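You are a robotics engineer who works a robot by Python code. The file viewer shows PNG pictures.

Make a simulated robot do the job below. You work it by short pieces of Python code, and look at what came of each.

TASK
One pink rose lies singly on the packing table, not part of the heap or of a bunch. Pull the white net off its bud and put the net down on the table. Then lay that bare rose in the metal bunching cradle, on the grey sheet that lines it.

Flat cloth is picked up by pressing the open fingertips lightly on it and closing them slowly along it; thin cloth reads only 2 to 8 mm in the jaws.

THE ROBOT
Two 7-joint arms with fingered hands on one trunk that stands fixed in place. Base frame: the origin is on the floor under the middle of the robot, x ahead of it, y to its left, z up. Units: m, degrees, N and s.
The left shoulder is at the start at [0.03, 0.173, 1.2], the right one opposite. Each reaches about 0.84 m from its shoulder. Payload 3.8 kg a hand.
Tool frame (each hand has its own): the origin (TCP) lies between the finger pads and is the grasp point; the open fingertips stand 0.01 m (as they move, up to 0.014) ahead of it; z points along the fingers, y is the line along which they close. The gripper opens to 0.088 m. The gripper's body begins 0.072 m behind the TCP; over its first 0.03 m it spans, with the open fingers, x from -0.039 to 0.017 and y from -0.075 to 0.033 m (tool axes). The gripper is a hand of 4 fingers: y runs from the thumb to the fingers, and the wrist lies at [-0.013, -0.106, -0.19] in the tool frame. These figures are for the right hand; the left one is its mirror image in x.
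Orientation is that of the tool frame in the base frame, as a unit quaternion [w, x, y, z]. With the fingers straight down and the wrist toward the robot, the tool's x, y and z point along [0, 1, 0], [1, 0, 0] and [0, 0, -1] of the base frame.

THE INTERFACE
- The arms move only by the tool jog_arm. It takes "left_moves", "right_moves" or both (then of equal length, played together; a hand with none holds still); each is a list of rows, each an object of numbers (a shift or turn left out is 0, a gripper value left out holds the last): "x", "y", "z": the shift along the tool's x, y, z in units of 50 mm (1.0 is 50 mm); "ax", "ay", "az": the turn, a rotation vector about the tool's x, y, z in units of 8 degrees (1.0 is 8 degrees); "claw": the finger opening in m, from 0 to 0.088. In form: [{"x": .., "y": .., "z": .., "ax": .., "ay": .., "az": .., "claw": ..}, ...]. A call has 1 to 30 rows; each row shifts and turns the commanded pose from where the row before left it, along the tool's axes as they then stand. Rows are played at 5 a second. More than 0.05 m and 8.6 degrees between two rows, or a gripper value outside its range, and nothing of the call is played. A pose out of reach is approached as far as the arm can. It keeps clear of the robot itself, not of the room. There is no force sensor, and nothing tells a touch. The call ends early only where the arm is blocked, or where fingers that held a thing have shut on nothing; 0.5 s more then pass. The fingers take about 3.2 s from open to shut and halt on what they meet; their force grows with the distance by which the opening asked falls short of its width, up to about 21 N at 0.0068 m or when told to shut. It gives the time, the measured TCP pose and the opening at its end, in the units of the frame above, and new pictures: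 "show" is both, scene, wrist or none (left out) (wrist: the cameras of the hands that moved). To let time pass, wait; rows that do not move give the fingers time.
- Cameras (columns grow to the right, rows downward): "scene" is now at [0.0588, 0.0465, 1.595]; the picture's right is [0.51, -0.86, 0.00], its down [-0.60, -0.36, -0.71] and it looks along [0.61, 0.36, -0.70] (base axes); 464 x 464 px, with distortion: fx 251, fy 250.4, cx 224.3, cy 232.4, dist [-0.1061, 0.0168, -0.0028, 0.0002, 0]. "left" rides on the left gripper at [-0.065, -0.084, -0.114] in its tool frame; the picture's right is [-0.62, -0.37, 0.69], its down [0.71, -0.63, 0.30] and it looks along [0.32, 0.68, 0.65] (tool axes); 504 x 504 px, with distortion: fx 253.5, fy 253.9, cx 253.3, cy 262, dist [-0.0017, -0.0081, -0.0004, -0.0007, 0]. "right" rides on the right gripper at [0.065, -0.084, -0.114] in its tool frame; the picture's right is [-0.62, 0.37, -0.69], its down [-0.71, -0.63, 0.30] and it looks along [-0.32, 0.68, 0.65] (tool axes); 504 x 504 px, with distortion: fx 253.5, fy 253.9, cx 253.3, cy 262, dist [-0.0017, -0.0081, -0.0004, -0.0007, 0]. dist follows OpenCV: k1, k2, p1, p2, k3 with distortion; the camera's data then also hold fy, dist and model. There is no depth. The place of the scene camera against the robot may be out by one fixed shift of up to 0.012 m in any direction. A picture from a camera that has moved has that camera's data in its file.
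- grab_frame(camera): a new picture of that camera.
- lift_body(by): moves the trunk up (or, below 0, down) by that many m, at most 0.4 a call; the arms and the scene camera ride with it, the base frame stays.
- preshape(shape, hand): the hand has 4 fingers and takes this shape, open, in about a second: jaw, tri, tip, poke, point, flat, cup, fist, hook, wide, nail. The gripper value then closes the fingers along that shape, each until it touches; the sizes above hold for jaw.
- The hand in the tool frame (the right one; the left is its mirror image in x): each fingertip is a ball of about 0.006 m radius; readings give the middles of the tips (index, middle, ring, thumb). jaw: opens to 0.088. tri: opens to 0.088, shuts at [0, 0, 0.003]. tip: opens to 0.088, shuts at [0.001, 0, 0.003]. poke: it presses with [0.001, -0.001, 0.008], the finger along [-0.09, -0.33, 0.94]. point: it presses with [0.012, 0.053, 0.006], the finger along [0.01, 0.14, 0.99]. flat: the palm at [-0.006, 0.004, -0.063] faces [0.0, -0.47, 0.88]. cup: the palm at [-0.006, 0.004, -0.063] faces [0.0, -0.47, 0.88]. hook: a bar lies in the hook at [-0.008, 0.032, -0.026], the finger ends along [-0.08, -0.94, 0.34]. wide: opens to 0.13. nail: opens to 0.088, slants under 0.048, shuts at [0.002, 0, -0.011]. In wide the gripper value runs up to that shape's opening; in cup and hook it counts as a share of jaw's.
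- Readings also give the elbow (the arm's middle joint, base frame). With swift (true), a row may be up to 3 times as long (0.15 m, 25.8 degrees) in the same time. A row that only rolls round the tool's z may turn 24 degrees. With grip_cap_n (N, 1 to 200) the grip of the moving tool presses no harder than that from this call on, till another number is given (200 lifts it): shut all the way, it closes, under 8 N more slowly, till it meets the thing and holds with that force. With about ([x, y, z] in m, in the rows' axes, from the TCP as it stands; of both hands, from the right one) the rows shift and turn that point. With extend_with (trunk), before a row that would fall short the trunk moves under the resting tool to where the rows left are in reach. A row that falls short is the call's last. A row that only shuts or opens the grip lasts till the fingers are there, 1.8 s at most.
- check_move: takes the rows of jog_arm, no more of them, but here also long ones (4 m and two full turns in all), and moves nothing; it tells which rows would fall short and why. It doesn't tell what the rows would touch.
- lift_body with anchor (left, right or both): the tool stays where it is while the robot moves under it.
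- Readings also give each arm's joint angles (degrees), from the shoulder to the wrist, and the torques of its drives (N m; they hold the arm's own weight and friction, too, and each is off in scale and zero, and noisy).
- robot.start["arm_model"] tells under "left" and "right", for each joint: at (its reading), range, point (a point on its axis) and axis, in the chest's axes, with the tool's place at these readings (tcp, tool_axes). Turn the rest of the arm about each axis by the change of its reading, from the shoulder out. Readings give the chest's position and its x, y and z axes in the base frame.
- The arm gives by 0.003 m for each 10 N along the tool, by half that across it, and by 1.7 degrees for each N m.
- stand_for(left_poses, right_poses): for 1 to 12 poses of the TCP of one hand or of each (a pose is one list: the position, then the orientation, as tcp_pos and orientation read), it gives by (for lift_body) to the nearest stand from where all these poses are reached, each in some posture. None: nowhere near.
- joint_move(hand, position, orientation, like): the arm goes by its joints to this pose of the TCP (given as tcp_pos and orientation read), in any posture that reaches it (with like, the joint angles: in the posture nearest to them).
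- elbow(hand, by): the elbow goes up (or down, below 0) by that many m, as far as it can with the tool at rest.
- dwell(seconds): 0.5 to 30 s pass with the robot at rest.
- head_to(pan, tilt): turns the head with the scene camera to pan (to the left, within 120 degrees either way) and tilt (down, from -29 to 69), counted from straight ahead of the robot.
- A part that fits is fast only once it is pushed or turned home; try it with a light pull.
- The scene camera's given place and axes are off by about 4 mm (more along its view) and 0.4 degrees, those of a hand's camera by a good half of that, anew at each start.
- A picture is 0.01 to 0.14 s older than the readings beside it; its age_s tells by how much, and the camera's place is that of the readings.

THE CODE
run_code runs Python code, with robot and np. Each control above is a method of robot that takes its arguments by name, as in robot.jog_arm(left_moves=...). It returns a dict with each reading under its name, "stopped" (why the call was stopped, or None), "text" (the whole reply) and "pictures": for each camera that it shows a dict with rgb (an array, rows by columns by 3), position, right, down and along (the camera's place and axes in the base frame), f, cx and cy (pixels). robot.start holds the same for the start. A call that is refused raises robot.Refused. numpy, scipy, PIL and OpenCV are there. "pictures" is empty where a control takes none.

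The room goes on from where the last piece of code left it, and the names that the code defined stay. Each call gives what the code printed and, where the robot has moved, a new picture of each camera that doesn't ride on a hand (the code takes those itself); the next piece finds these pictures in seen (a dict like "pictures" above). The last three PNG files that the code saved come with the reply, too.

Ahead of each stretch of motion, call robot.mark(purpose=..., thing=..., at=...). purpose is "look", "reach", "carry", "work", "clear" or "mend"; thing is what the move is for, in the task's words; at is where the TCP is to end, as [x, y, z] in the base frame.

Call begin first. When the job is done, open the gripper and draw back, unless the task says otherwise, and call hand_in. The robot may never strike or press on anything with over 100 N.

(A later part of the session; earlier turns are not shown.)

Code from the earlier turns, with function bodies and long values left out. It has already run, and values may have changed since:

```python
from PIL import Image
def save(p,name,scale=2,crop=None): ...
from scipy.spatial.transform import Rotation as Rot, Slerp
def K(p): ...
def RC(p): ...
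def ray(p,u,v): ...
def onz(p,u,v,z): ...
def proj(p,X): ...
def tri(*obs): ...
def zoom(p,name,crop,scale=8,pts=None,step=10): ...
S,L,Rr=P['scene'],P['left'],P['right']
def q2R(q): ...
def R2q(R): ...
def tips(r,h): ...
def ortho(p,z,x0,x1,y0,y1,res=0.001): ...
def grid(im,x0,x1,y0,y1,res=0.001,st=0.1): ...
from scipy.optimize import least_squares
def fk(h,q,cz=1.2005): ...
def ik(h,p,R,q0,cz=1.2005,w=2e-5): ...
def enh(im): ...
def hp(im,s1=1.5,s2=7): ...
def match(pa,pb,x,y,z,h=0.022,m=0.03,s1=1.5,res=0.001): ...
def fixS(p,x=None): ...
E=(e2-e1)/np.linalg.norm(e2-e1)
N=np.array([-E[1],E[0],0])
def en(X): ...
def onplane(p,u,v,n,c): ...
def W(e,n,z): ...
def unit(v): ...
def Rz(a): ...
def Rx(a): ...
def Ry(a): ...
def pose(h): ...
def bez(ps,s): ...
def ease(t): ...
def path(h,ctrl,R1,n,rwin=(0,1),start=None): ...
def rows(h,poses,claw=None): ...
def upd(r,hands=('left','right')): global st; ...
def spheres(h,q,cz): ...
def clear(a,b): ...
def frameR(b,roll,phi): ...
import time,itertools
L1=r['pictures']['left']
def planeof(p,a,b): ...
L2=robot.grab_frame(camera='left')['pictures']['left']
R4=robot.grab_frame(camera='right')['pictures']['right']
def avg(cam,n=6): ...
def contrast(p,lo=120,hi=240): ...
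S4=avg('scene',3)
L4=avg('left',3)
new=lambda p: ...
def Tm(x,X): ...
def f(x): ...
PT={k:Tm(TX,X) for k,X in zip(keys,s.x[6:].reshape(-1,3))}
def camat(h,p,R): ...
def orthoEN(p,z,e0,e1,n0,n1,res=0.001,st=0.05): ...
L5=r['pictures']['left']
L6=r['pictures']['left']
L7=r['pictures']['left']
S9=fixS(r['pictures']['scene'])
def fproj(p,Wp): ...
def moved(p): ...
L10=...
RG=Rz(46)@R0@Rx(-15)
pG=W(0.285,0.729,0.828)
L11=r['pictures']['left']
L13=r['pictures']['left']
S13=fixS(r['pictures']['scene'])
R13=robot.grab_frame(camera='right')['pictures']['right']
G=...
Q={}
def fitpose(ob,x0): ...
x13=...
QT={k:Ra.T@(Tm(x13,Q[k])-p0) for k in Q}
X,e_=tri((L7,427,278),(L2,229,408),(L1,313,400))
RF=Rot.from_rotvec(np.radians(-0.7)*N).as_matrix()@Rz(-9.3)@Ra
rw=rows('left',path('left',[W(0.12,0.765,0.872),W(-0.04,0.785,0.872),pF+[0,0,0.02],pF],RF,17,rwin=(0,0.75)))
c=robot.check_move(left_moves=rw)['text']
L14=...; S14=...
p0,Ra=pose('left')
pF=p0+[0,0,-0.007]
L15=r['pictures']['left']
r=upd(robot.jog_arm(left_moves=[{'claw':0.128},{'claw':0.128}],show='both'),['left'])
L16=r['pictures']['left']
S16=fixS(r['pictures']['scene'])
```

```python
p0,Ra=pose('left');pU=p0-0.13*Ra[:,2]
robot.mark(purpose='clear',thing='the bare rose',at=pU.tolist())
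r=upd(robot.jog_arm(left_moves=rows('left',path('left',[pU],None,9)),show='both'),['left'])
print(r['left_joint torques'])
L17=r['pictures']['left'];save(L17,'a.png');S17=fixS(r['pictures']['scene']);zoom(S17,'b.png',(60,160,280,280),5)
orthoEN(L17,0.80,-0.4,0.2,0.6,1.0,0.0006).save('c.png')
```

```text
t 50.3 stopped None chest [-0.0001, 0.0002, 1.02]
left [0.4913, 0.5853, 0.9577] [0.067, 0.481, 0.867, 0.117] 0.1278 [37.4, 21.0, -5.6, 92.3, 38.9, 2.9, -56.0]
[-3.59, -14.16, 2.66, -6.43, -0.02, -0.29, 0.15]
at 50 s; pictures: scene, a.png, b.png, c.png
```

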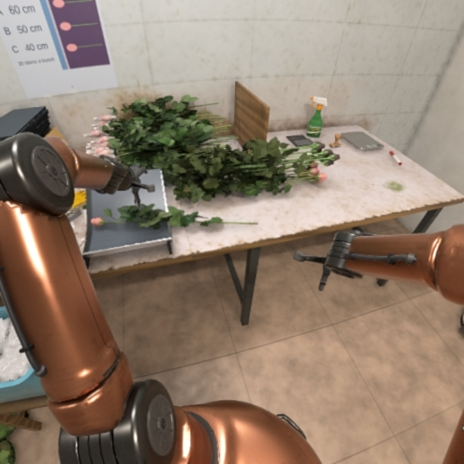

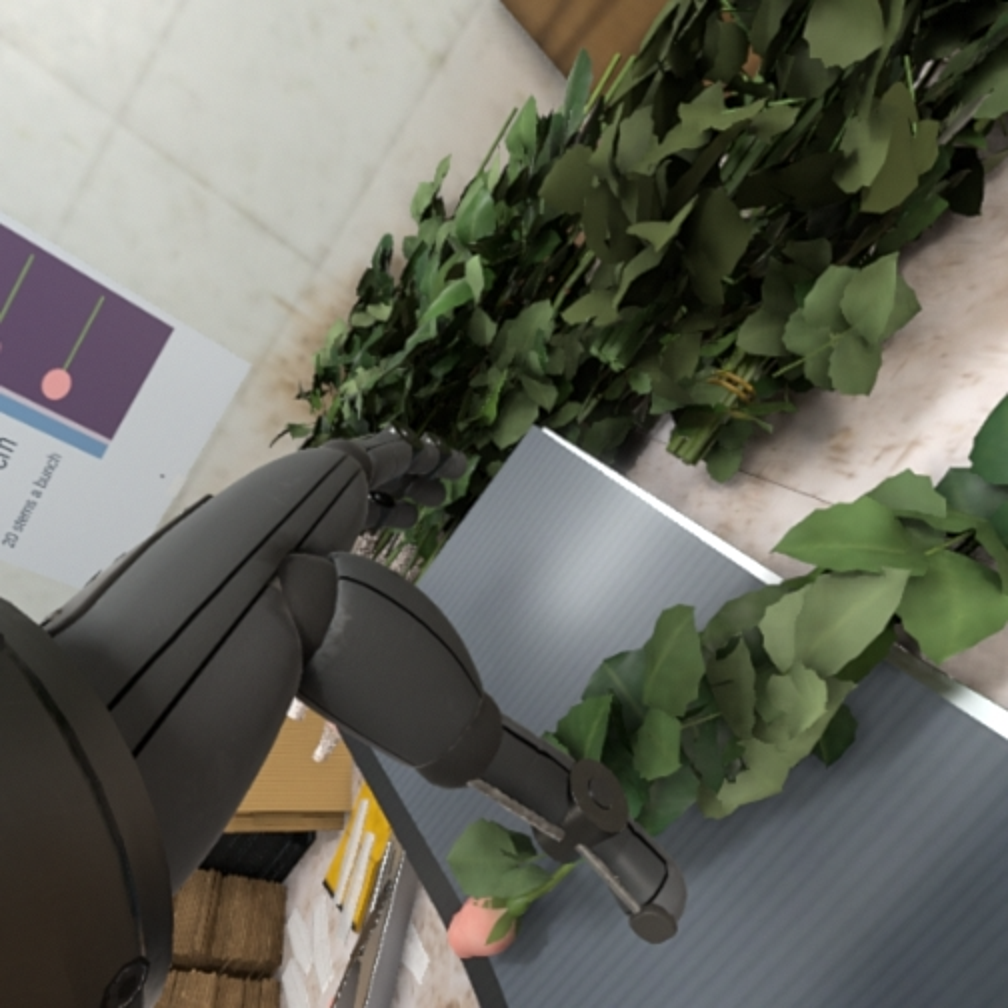

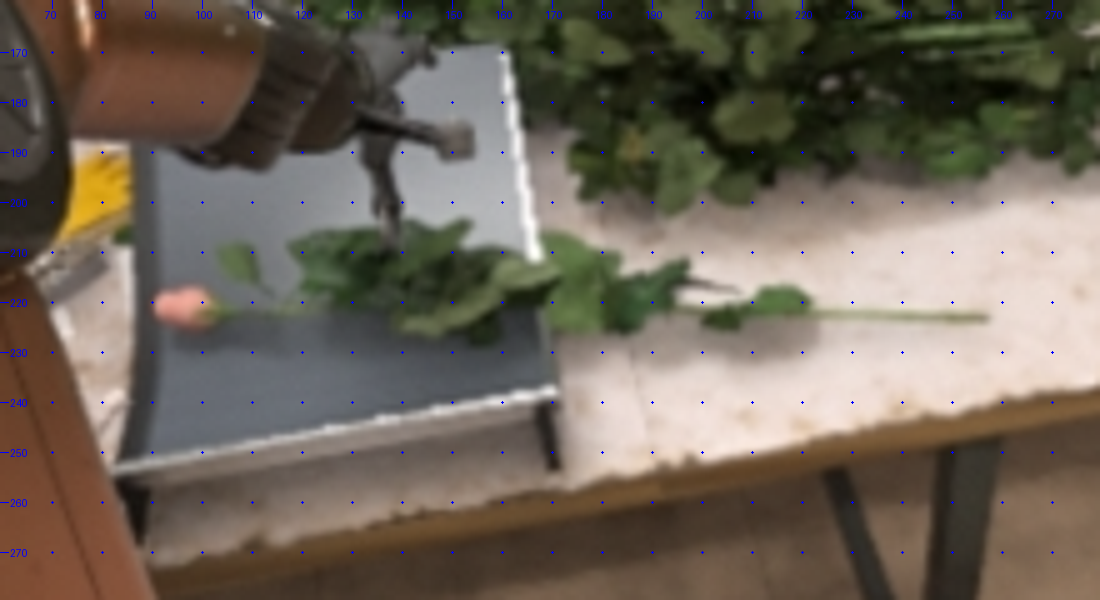

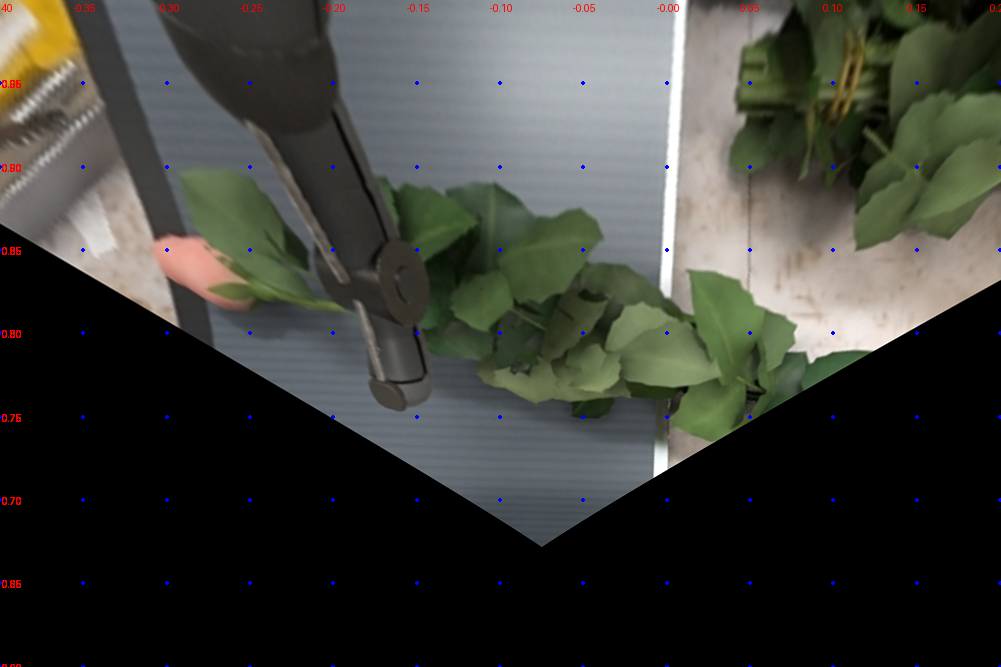

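```python
x17=fitpose([('tip3',L17,386,276),('tip3',L16,289,202),('dk',L16,339,385),('dk',L17,414,384),('sp',L17,223,428.5),('bud',L17,240,463),('bud',S17,96.5,221),('end',S17,257,223)],np.r_[-0.33*E+0.05*N,0,0,-0.2])
for k in Q: print(k,en(Tm(x17,Q[k])),'dz',round(Tm(x17,Q[k])[2]-Q[k][2],4))
a,e_=tri((L7,162,72),(L5,124,172),(L14,203,173));b,e2=tri((L17,266,212),(L16,195.5,162.5),(S17,159.5,168.5));print('sheet corner',en(a),e_,en(b),e2)
S18=avg('scene',3)
ims=[]
for p in (S4,S9,S14,S16,S18):
    ims.append(np.array(Image.fromarray(contrast(p)['rgb']).crop((62,222,96,272)).resize((272,400),Image.BICUBIC)))
Image.fromarray(np.hstack(ims)).save('a.png')
Image.fromarray(np.hstack([np.array(Image.fromarray(p['rgb']).crop((70,80,430,280)).resize((900,500),Image.BICUBIC)) for p in (S9,S18)])).save('b.png')
```

```text
res [ 0.2 -0.5  0.2  0.3 -1.3  0.2  0.6 -0.4  0.   0.4  0.3 -0.   0.8 -0.6
  0.1  0.1] [-0.2018  0.281   0.0172] [ -0.3694   3.3105 -14.9152]
tip3 [0.0026 0.7851 0.8648] dz 0.0128
tip2 [0.0175 0.7435 0.8581] dz 0.0119
nb [0.0054 0.7217 0.8318] dz 0.0125
dk [-0.056   0.7467  0.8065] dz 0.016
sp [-0.2102  0.8173  0.8757] dz 0.0252
bud [-0.2443  0.812   0.8308] dz 0.0271
budtip [-0.2656  0.8206  0.8303] dz 0.0283
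end [0.3095 0.701  0.7829] dz -0.0052
f7 [0.1366 0.7193 0.8347] dz 0.0049
j1 [-0.1799  0.8006  0.8248] dz 0.0233
sheet corner [-0.0009  1.0023  0.8871] [0.0016, 0.0008, 0.0013] [0.0018 0.9945 0.8925] [0.0026, 0.0033, 0.0028]
at 50 s; pictures: a.png, b.png
```

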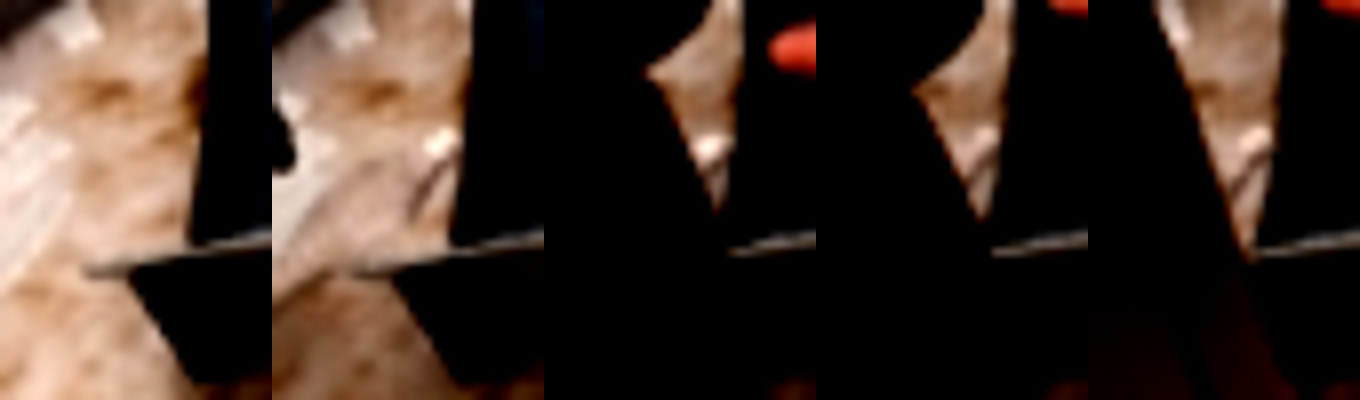

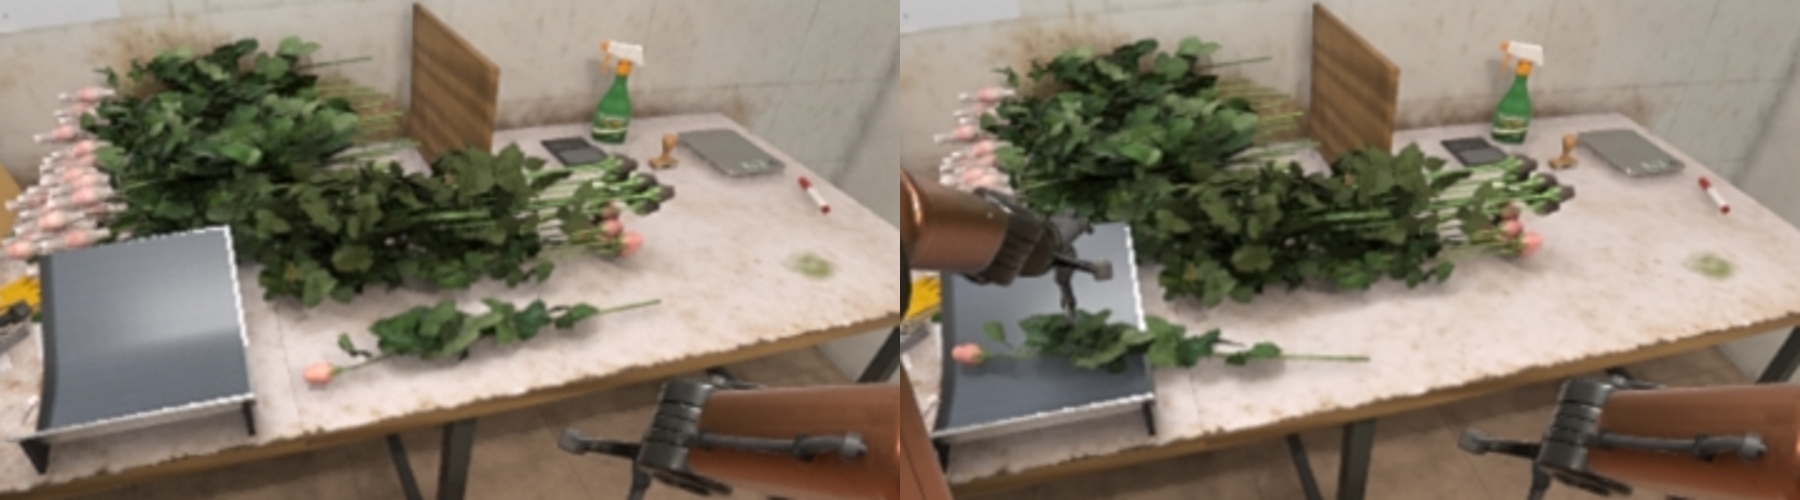

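```python
M=Rot.from_rotvec(x17[3:]).as_matrix();RG2=M@Rz(-2)@RG;pG2=Tm(x17,pG+0.008*N)
print(en(pG2))
robot.mark(purpose='mend',thing='the bare rose',at=pG2.tolist())
r=upd(robot.jog_arm(left_moves=rows('left',path('left',[pG2-0.06*RG2[:,2],pG2],RG2,10,rwin=(0,0.5)),0.112),show='wrist'),['left'])
print(en(pose('left')[0]),r['left_joint torques']);save(r['pictures']['left'],'c.png',1.5)
if r['stopped'] is None and r['left_joint torques'][1]<-14:
    r=upd(robot.jog_arm(left_moves=[{'claw':0.0},{'claw':0.0}],grip_cap_n=8,show='both'),['left'])
    print(r['left_joint torques'],r['left_fingertips'])
    L19=r['pictures']['left'];save(L19,'a.png');S19=fixS(r['pictures']['scene']);zoom(S19,'b.png',(60,160,280,280),5)
```

```text
[-0.0531  0.7894  0.844 ]
t 52.8 stopped None chest [-0.0001, 0.0002, 1.02]
left [0.5157, 0.5987, 0.8434] [0.039, 0.507, 0.853, 0.117] 0.112 [52.1, 37.7, 12.4, 85.4, 29.9, -6.5, -59.6]
[-0.0545  0.7883  0.8434] [-3.57, -17.94, 4.15, -5.48, -0.14, -0.38, 0.16]
t 57.7 stopped None chest [-0.0001, 0.0002, 1.02]
left [0.5175, 0.5994, 0.8429] [0.039, 0.507, 0.853, 0.117] 0.0452 [52.3, 37.5, 12.6, 85.7, 29.8, -6.6, -59.6]
[-3.91, -17.07, 3.83, -5.64, -0.02, -0.26, 0.16] [[-0.0046, 0.0041, 0.0033], [0.0088, 0.0021, 0.0015], [0.0239, 0.0005, 0.0014], [-0.0007, -0.05, -0.0004]]
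at 58 s; pictures: scene, c.png, a.png, b.png
```

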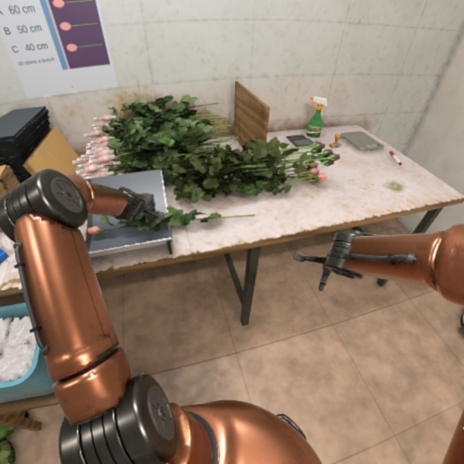

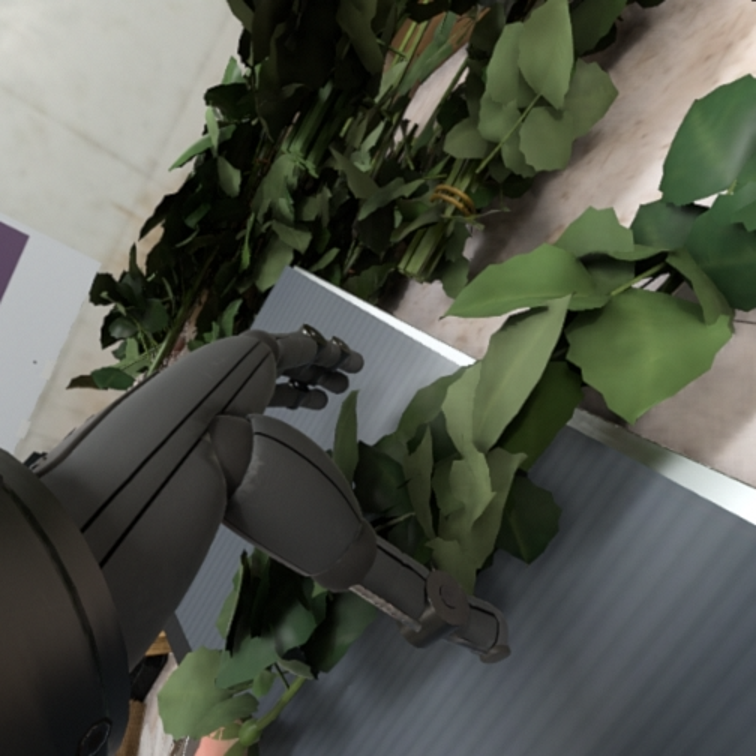

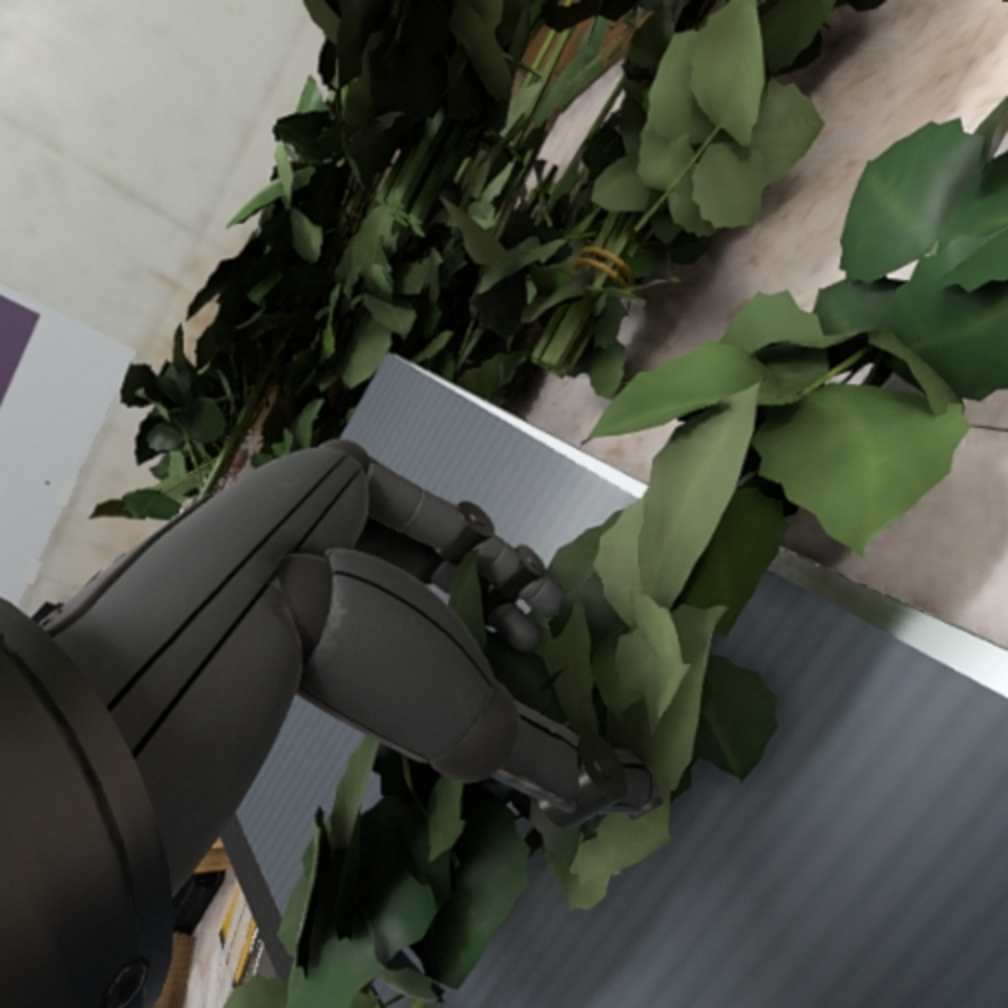

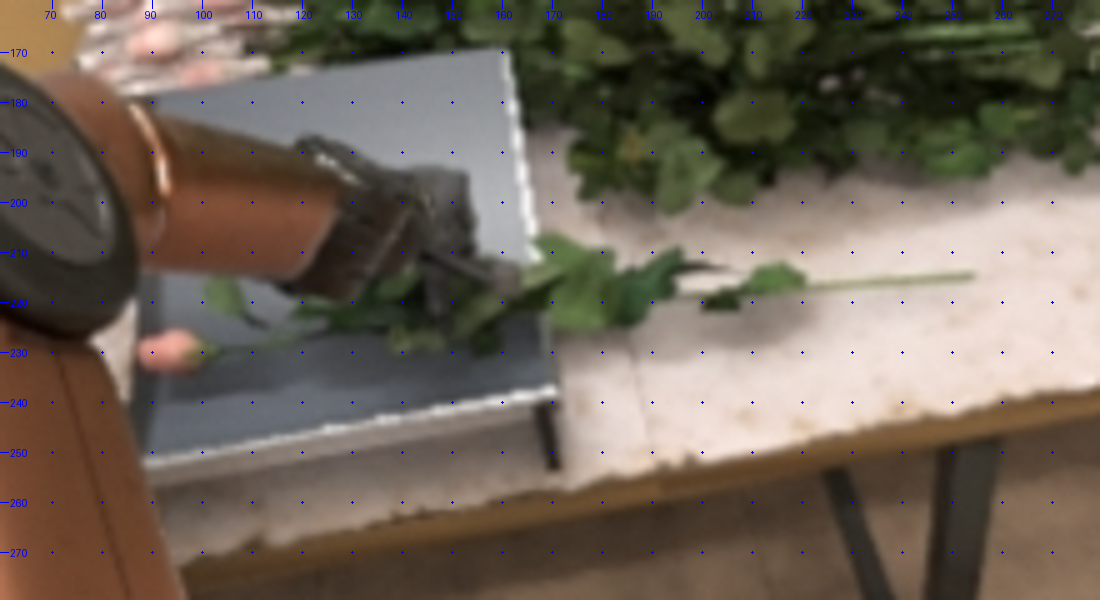

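```python
x19=fitpose([('tip3',L19,291,221),('dk',L19,371,390.5),('bud',S19,93.3,229.8),('end',S19,254.3,214.3),('tip2',L19,379,191)],x17)
p0,Ra=pose('left');QT={k:Ra.T@(Tm(x19,Q[k])-p0) for k in Q}
for k in ('bud','budtip','dk','end'): print(k,en(Tm(x19,Q[k])),'dz',round(Tm(x19,Q[k])[2]-Q[k][2],4))
RF=Rot.from_rotvec(np.radians(-0.5)*N).as_matrix()@Rz(-3)@Ra
pF=W(-0.284,0.79,0)-RF@QT['bud'];pF[2]=p0[2]+0.0015
print('move',en(pF-p0))
for k in ('bud','budtip','dk','end'): print(k,en(pF+RF@QT[k]))
if np.linalg.norm(pF-p0)<0.05:
    robot.mark(purpose='mend',thing='the bare rose',at=pF.tolist())
    r=upd(robot.jog_arm(left_moves=rows('left',path('left',[p0+[0,0,0.022],pF+[0,0,0.022],pF],RF,10,rwin=(0.15,0.8))),show='both'),['left'])
    print(en(pose('left')[0]),r['left_joint torques'],r['left_fingertips'])
    L20=r['pictures']['left'];save(L20,'a.png');S20=fixS(r['pictures']['scene']);zoom(S20,'b.png',(60,160,280,280),5)
```

```text
res [-0.3 -2.4  0.8  0.1  0.4 -0.3 -1.   0.6 -0.3  0.8] [-0.2177  0.2703  0.0184] [-2.1691  4.0436 -4.4996]
bud [-0.2502  0.7623  0.8346] dz 0.0309
budtip [-0.2726  0.7669  0.8343] dz 0.0323
dk [-0.0535  0.7316  0.8082] dz 0.0177
end [0.3138 0.7523 0.7786] dz -0.0095
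move [-0.0327  0.0173  0.0015]
bud [-0.284   0.79    0.8344]
budtip [-0.3062  0.7958  0.8339]
dk [-0.0889  0.749   0.8096]
end [0.2792 0.7505 0.7833]
t 60.1 stopped None chest [-0.0, 0.0002, 1.02]
left [0.5052, 0.6332, 0.8448] [0.045, 0.528, 0.84, 0.118] 0.0439 [59.6, 39.9, 18.0, 79.3, 25.8, 0.4, -62.4]
[-0.0862  0.8054  0.8448] [-3.2, -17.17, 4.49, -5.53, -0.03, -0.38, 0.11] [[-0.004, 0.0042, 0.0035], [0.0086, 0.002, 0.0037], [0.0239, 0.0005, 0.0014], [-0.0008, -0.0504, 0.0011]]
at 60 s; pictures: scene, a.png, b.png
```

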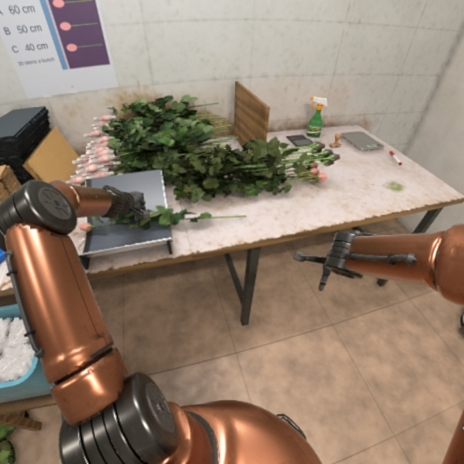

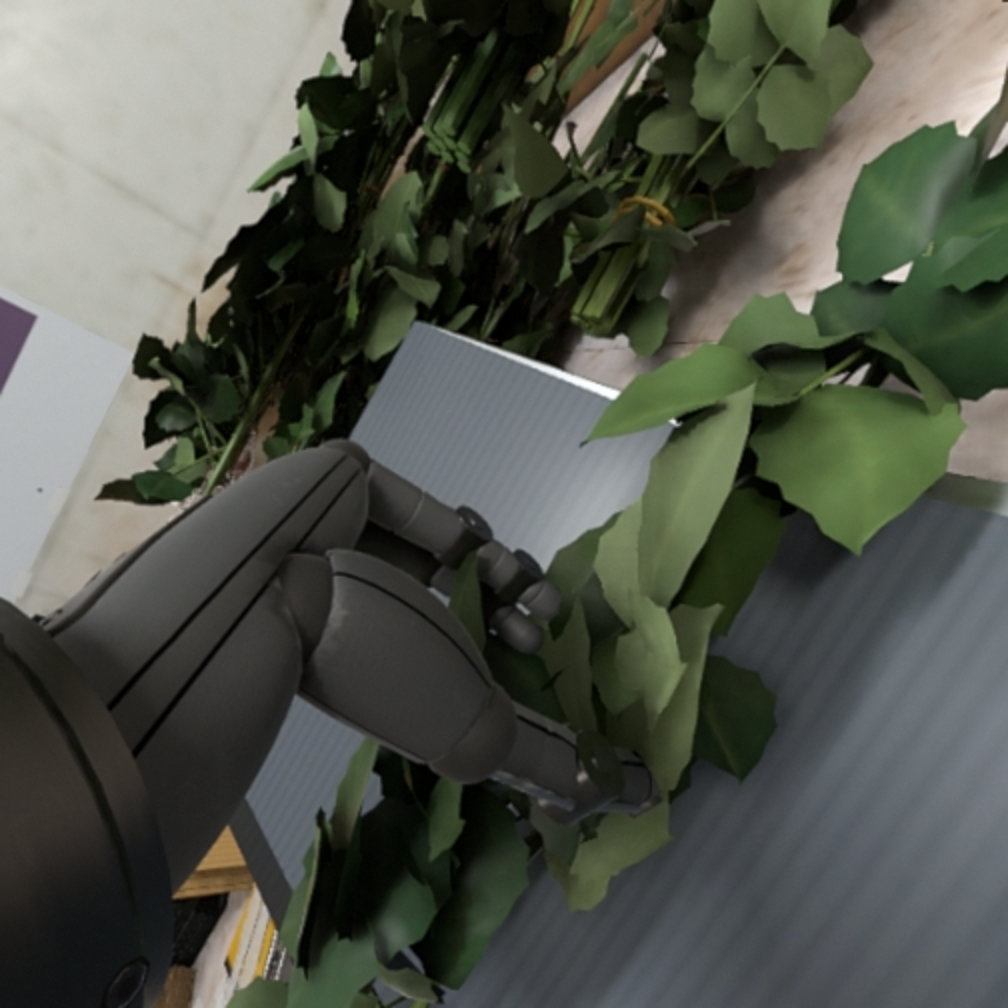

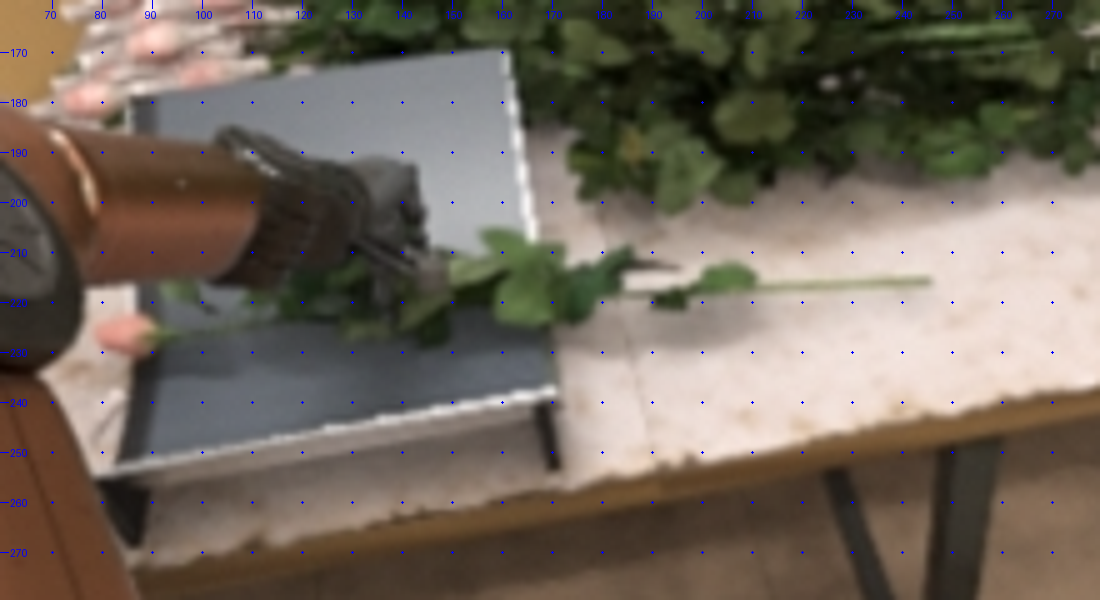

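```python
p0,Ra=pose('left');pF=p0+[0,0,-0.002]+0.002*E
robot.mark(purpose='clear',thing='the bare rose',at=(pF-0.16*Ra[:,2]).tolist())
r=upd(robot.jog_arm(left_moves=rows('left',path('left',[pF],None,1))+[{'claw':0.128},{'claw':0.128}],show='both'),['left'])
print(r['left_joint torques'],r['left_fingertips'])
L21=r['pictures']['left'];save(L21,'a.png');S21=fixS(r['pictures']['scene']);zoom(S21,'b.png',(60,160,280,280),5)
```

```text
t 62.0 stopped None chest [-0.0001, 0.0003, 1.02]
left [0.5074, 0.6327, 0.8426] [0.045, 0.528, 0.84, 0.117] 0.1285 [59.2, 40.3, 17.8, 78.9, 25.8, 0.2, -62.3]
[-3.58, -17.24, 4.35, -5.77, 0.05, -0.25, 0.1] [[-0.0043, 0.0705, -0.0111], [0.0087, 0.0697, -0.0106], [0.023, 0.0701, -0.0132], [-0.0016, -0.0716, -0.0133]]
at 62 s; pictures: scene, a.png, b.png
```

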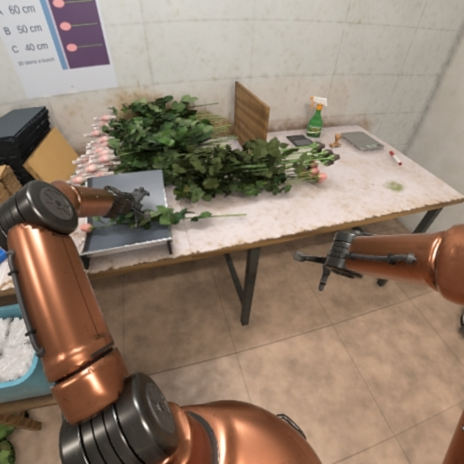

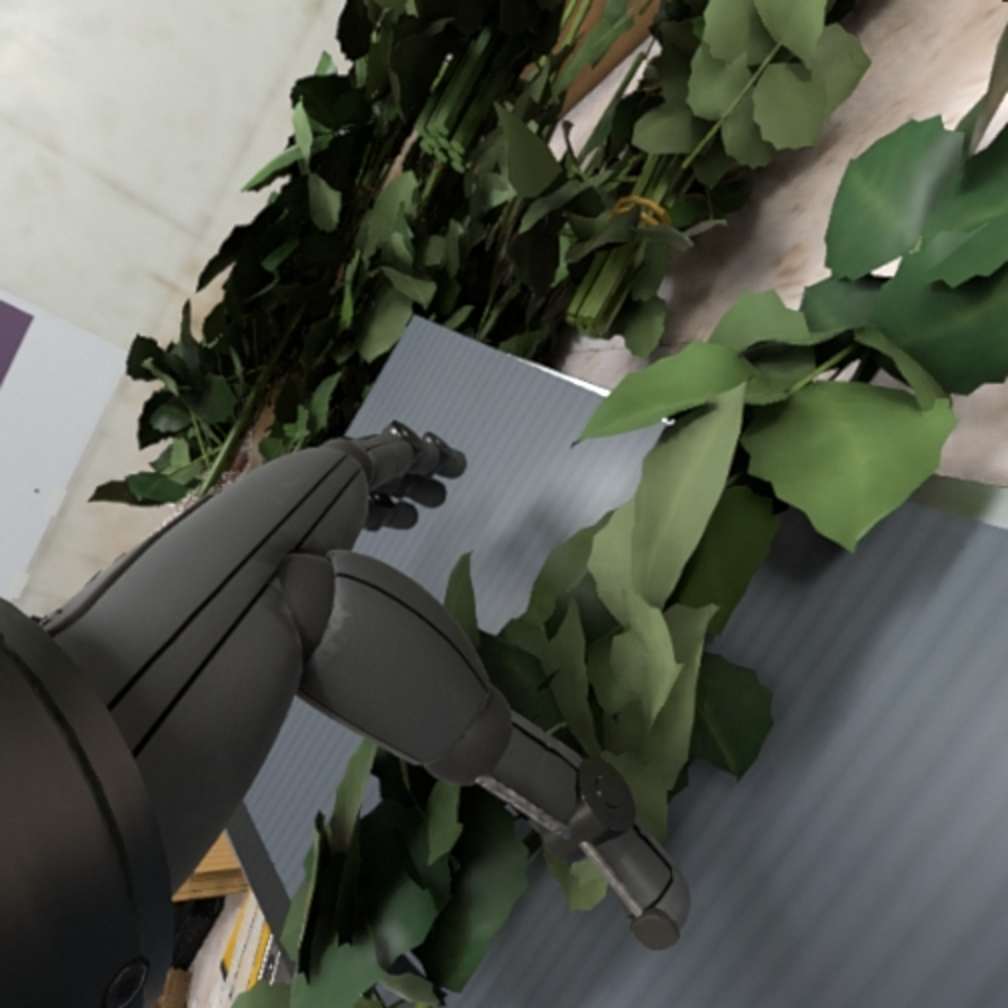

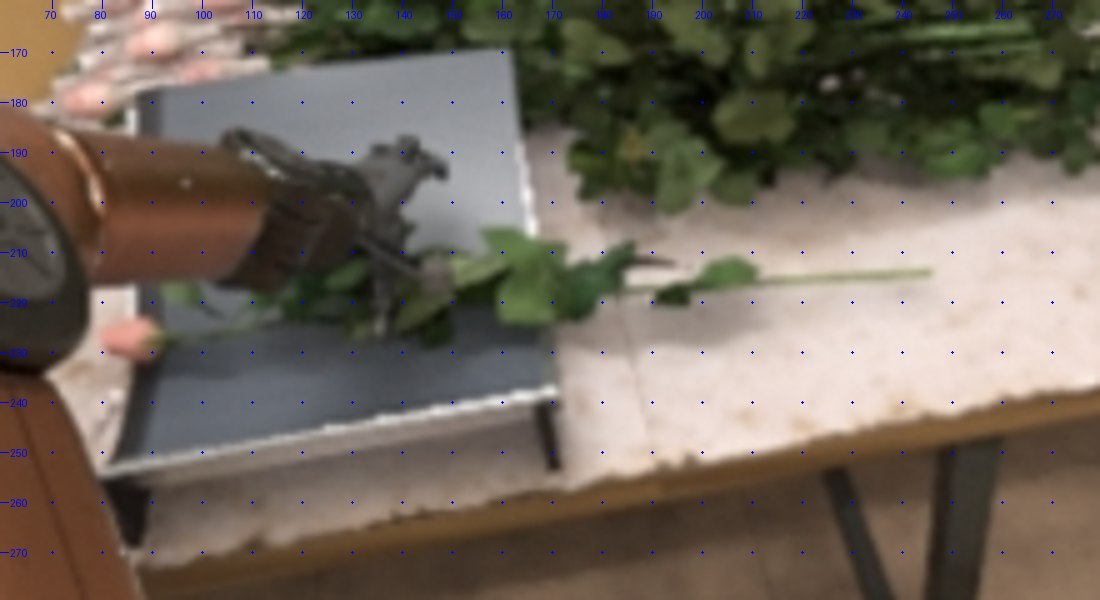

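```python
p0,Ra=pose('left');pU=W(0.0,0.68,1.02)
robot.mark(purpose='clear',thing='the bare rose',at=pU.tolist())
r=upd(robot.jog_arm(left_moves=rows('left',path('left',[p0-0.07*Ra[:,2]-0.012*N,p0-0.15*Ra[:,2]-0.012*N,pU],None,12)),show='both'),['left'])
L22=r['pictures']['left'];save(L22,'a.png');S22=fixS(r['pictures']['scene']);zoom(S22,'b.png',(40,160,280,290),4.5)
orthoEN(L22,0.80,-0.42,0.3,0.6,1.0,0.0006).save('c.png')
```

```text
t 64.8 stopped None chest [-0.0, 0.0002, 1.02]
left [0.4768, 0.4829, 1.0217] [0.045, 0.527, 0.84, 0.118] 0.1274 [-19.9, 10.0, -55.6, 106.5, 3.4, 5.4, -17.7]
at 65 s; pictures: scene, a.png, b.png, c.png
```

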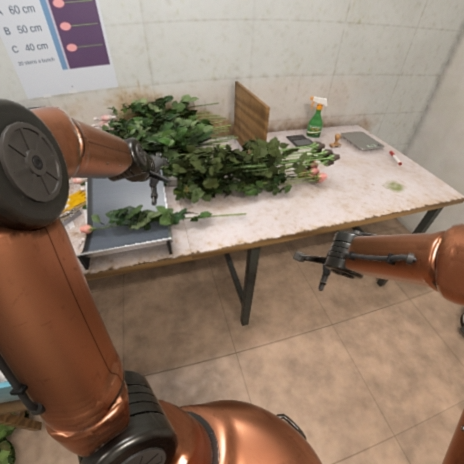

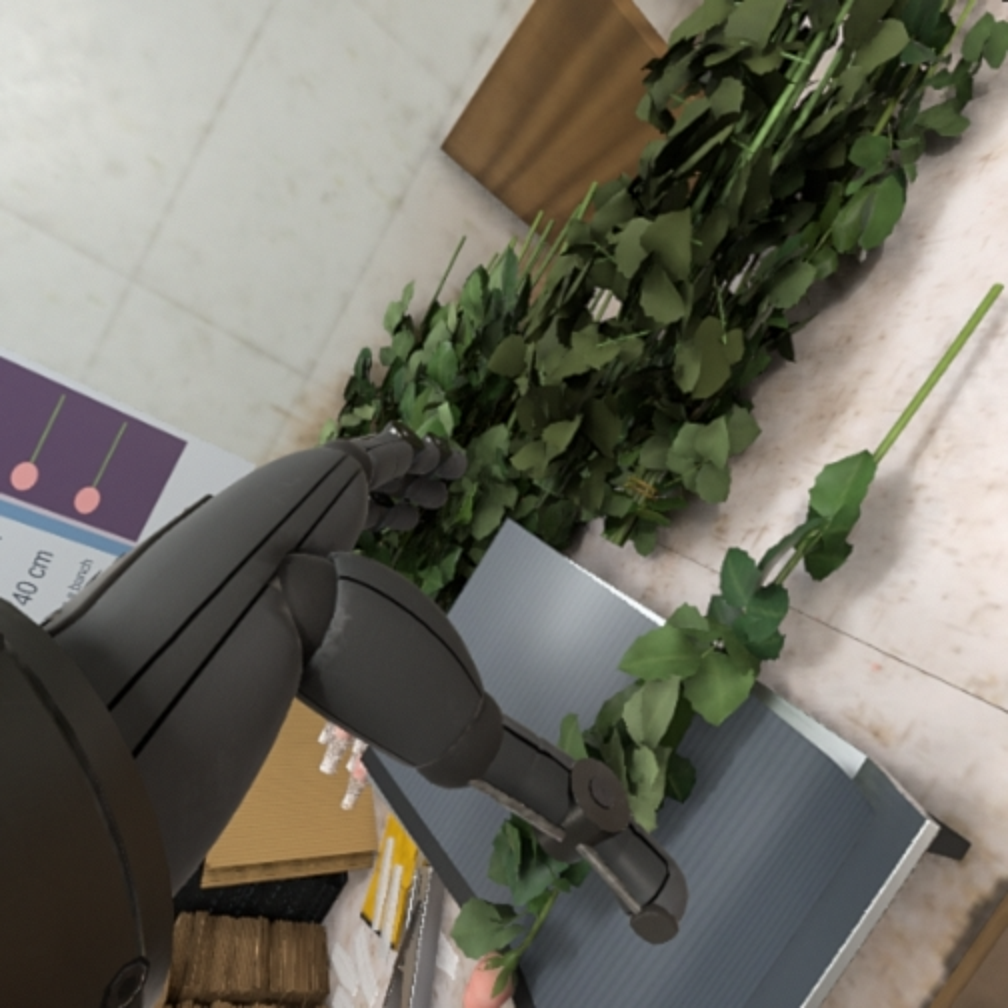

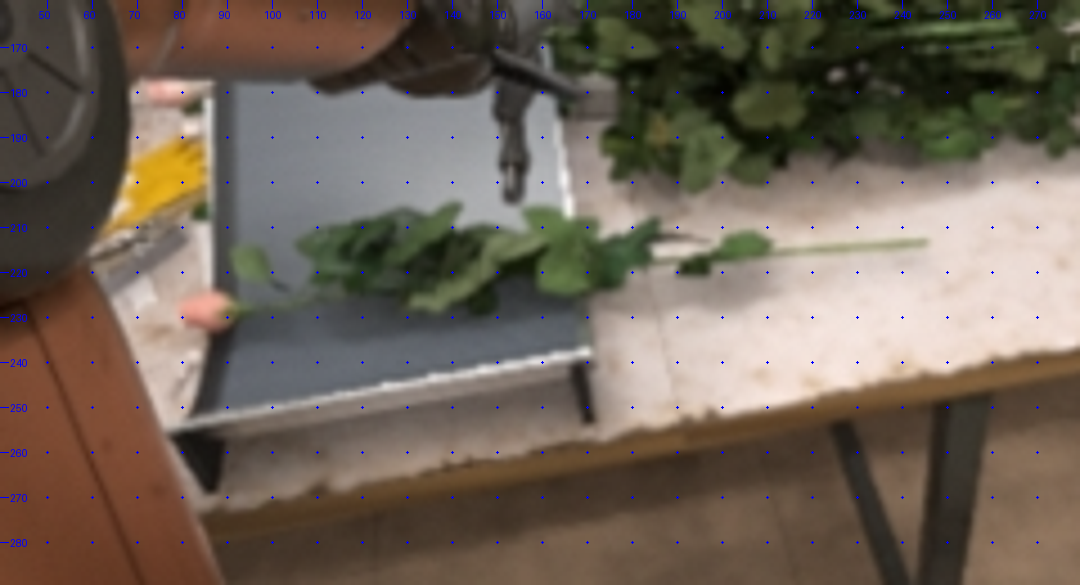

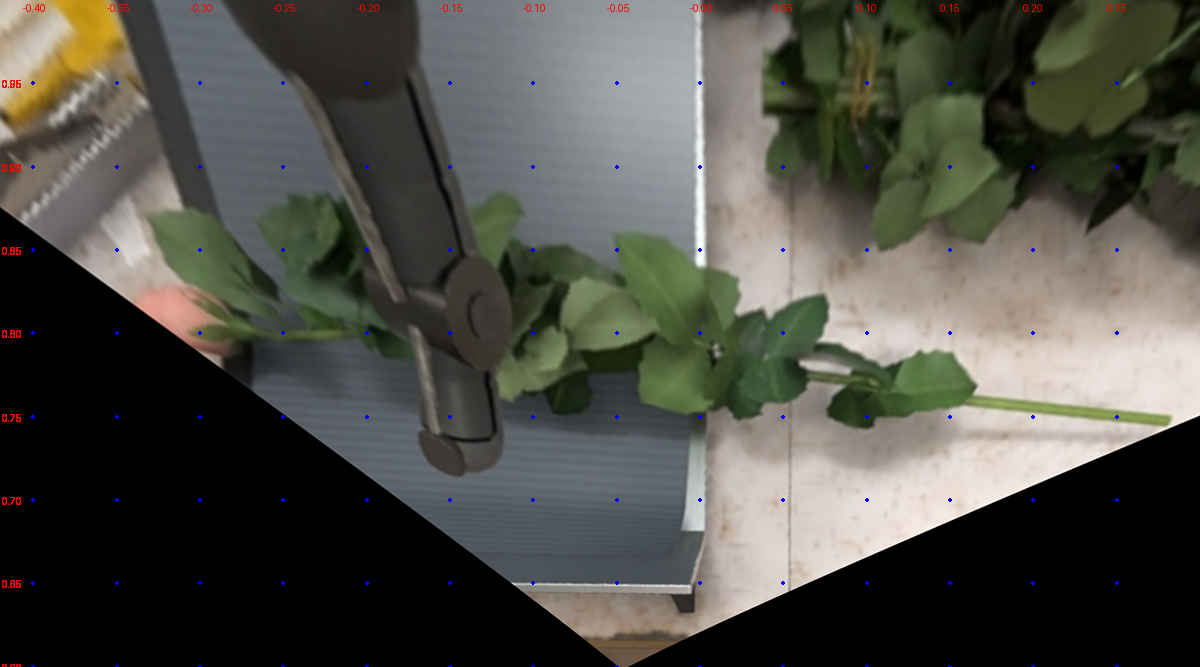

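```python
x22=fitpose([('tip3',L22,308,334),('dk',L22,341,401),('bud',S22,85.3,228.3),('end',S22,245.7,213.3),('end',L22,499,142.5),('sp',L22,225.5,466)],x19)
for k in ('bud','budtip','dk','end'): print(k,en(Tm(x22,Q[k])))
time.sleep(2)
S23=avg('scene',4);L23=avg('left',1)
ims=[np.array(Image.fromarray(contrast(p,90,230)['rgb']).crop((62,218,100,272)).resize((380,540),Image.BICUBIC)) for p in (S4,S9,S23)]
Image.fromarray(np.hstack(ims)).save('a.png')
Image.fromarray(np.hstack([L22['rgb'],L23['rgb'],np.clip(np.abs(L22['rgb'].astype(int)-L23['rgb'])*4,0,255).astype('u1')])).save('b.png')
```

```text
res [-0.3 -0.1 -0.   0.   1.4  0.1  0.4 -0.2  0.1  0.2 -0.   0.2] [-0.2275  0.3057  0.015 ] [-1.081   0.8954 -7.7242]
bud [-0.282   0.7901  0.8215]
budtip [-0.3041  0.7959  0.8201]
dk [-0.0861  0.7487  0.8057]
end [0.2828 0.7491 0.7971]
at 65 s; pictures: a.png, b.png
```

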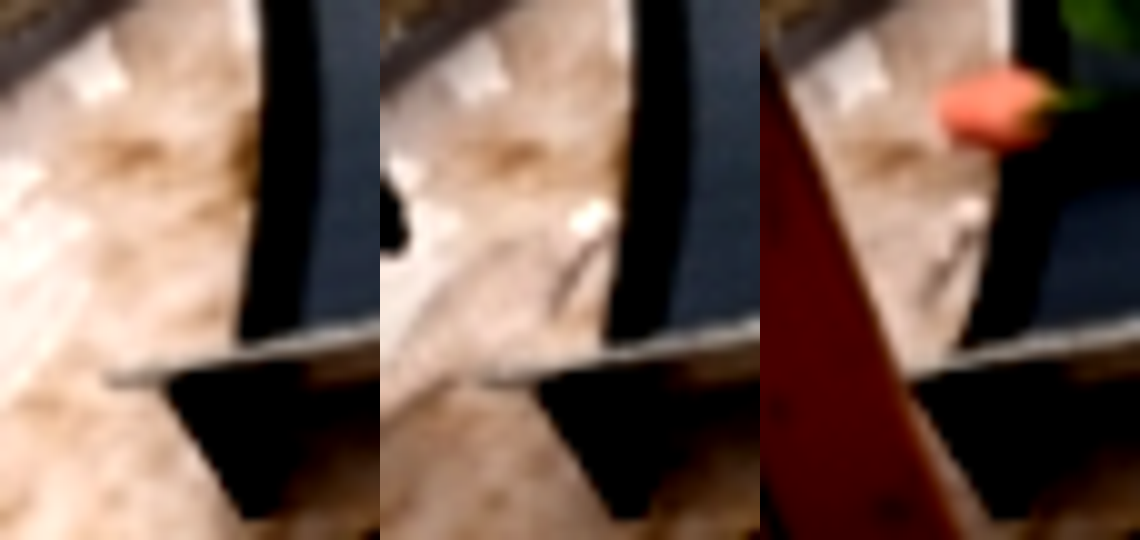

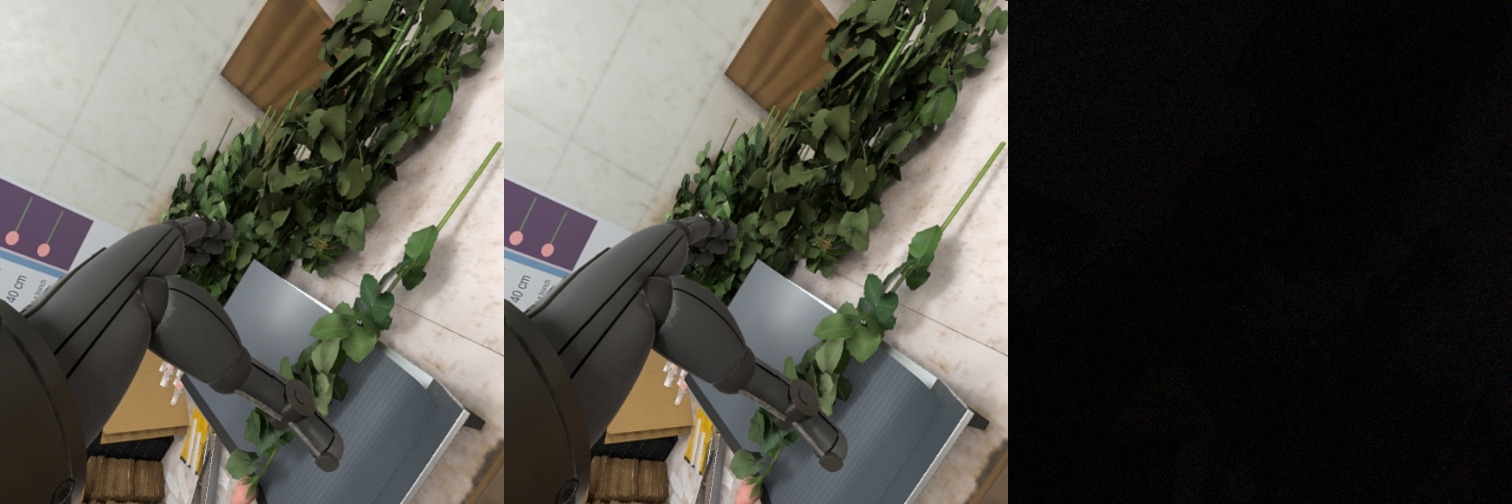

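Request:
hand_in()

```text
Handed in.
```

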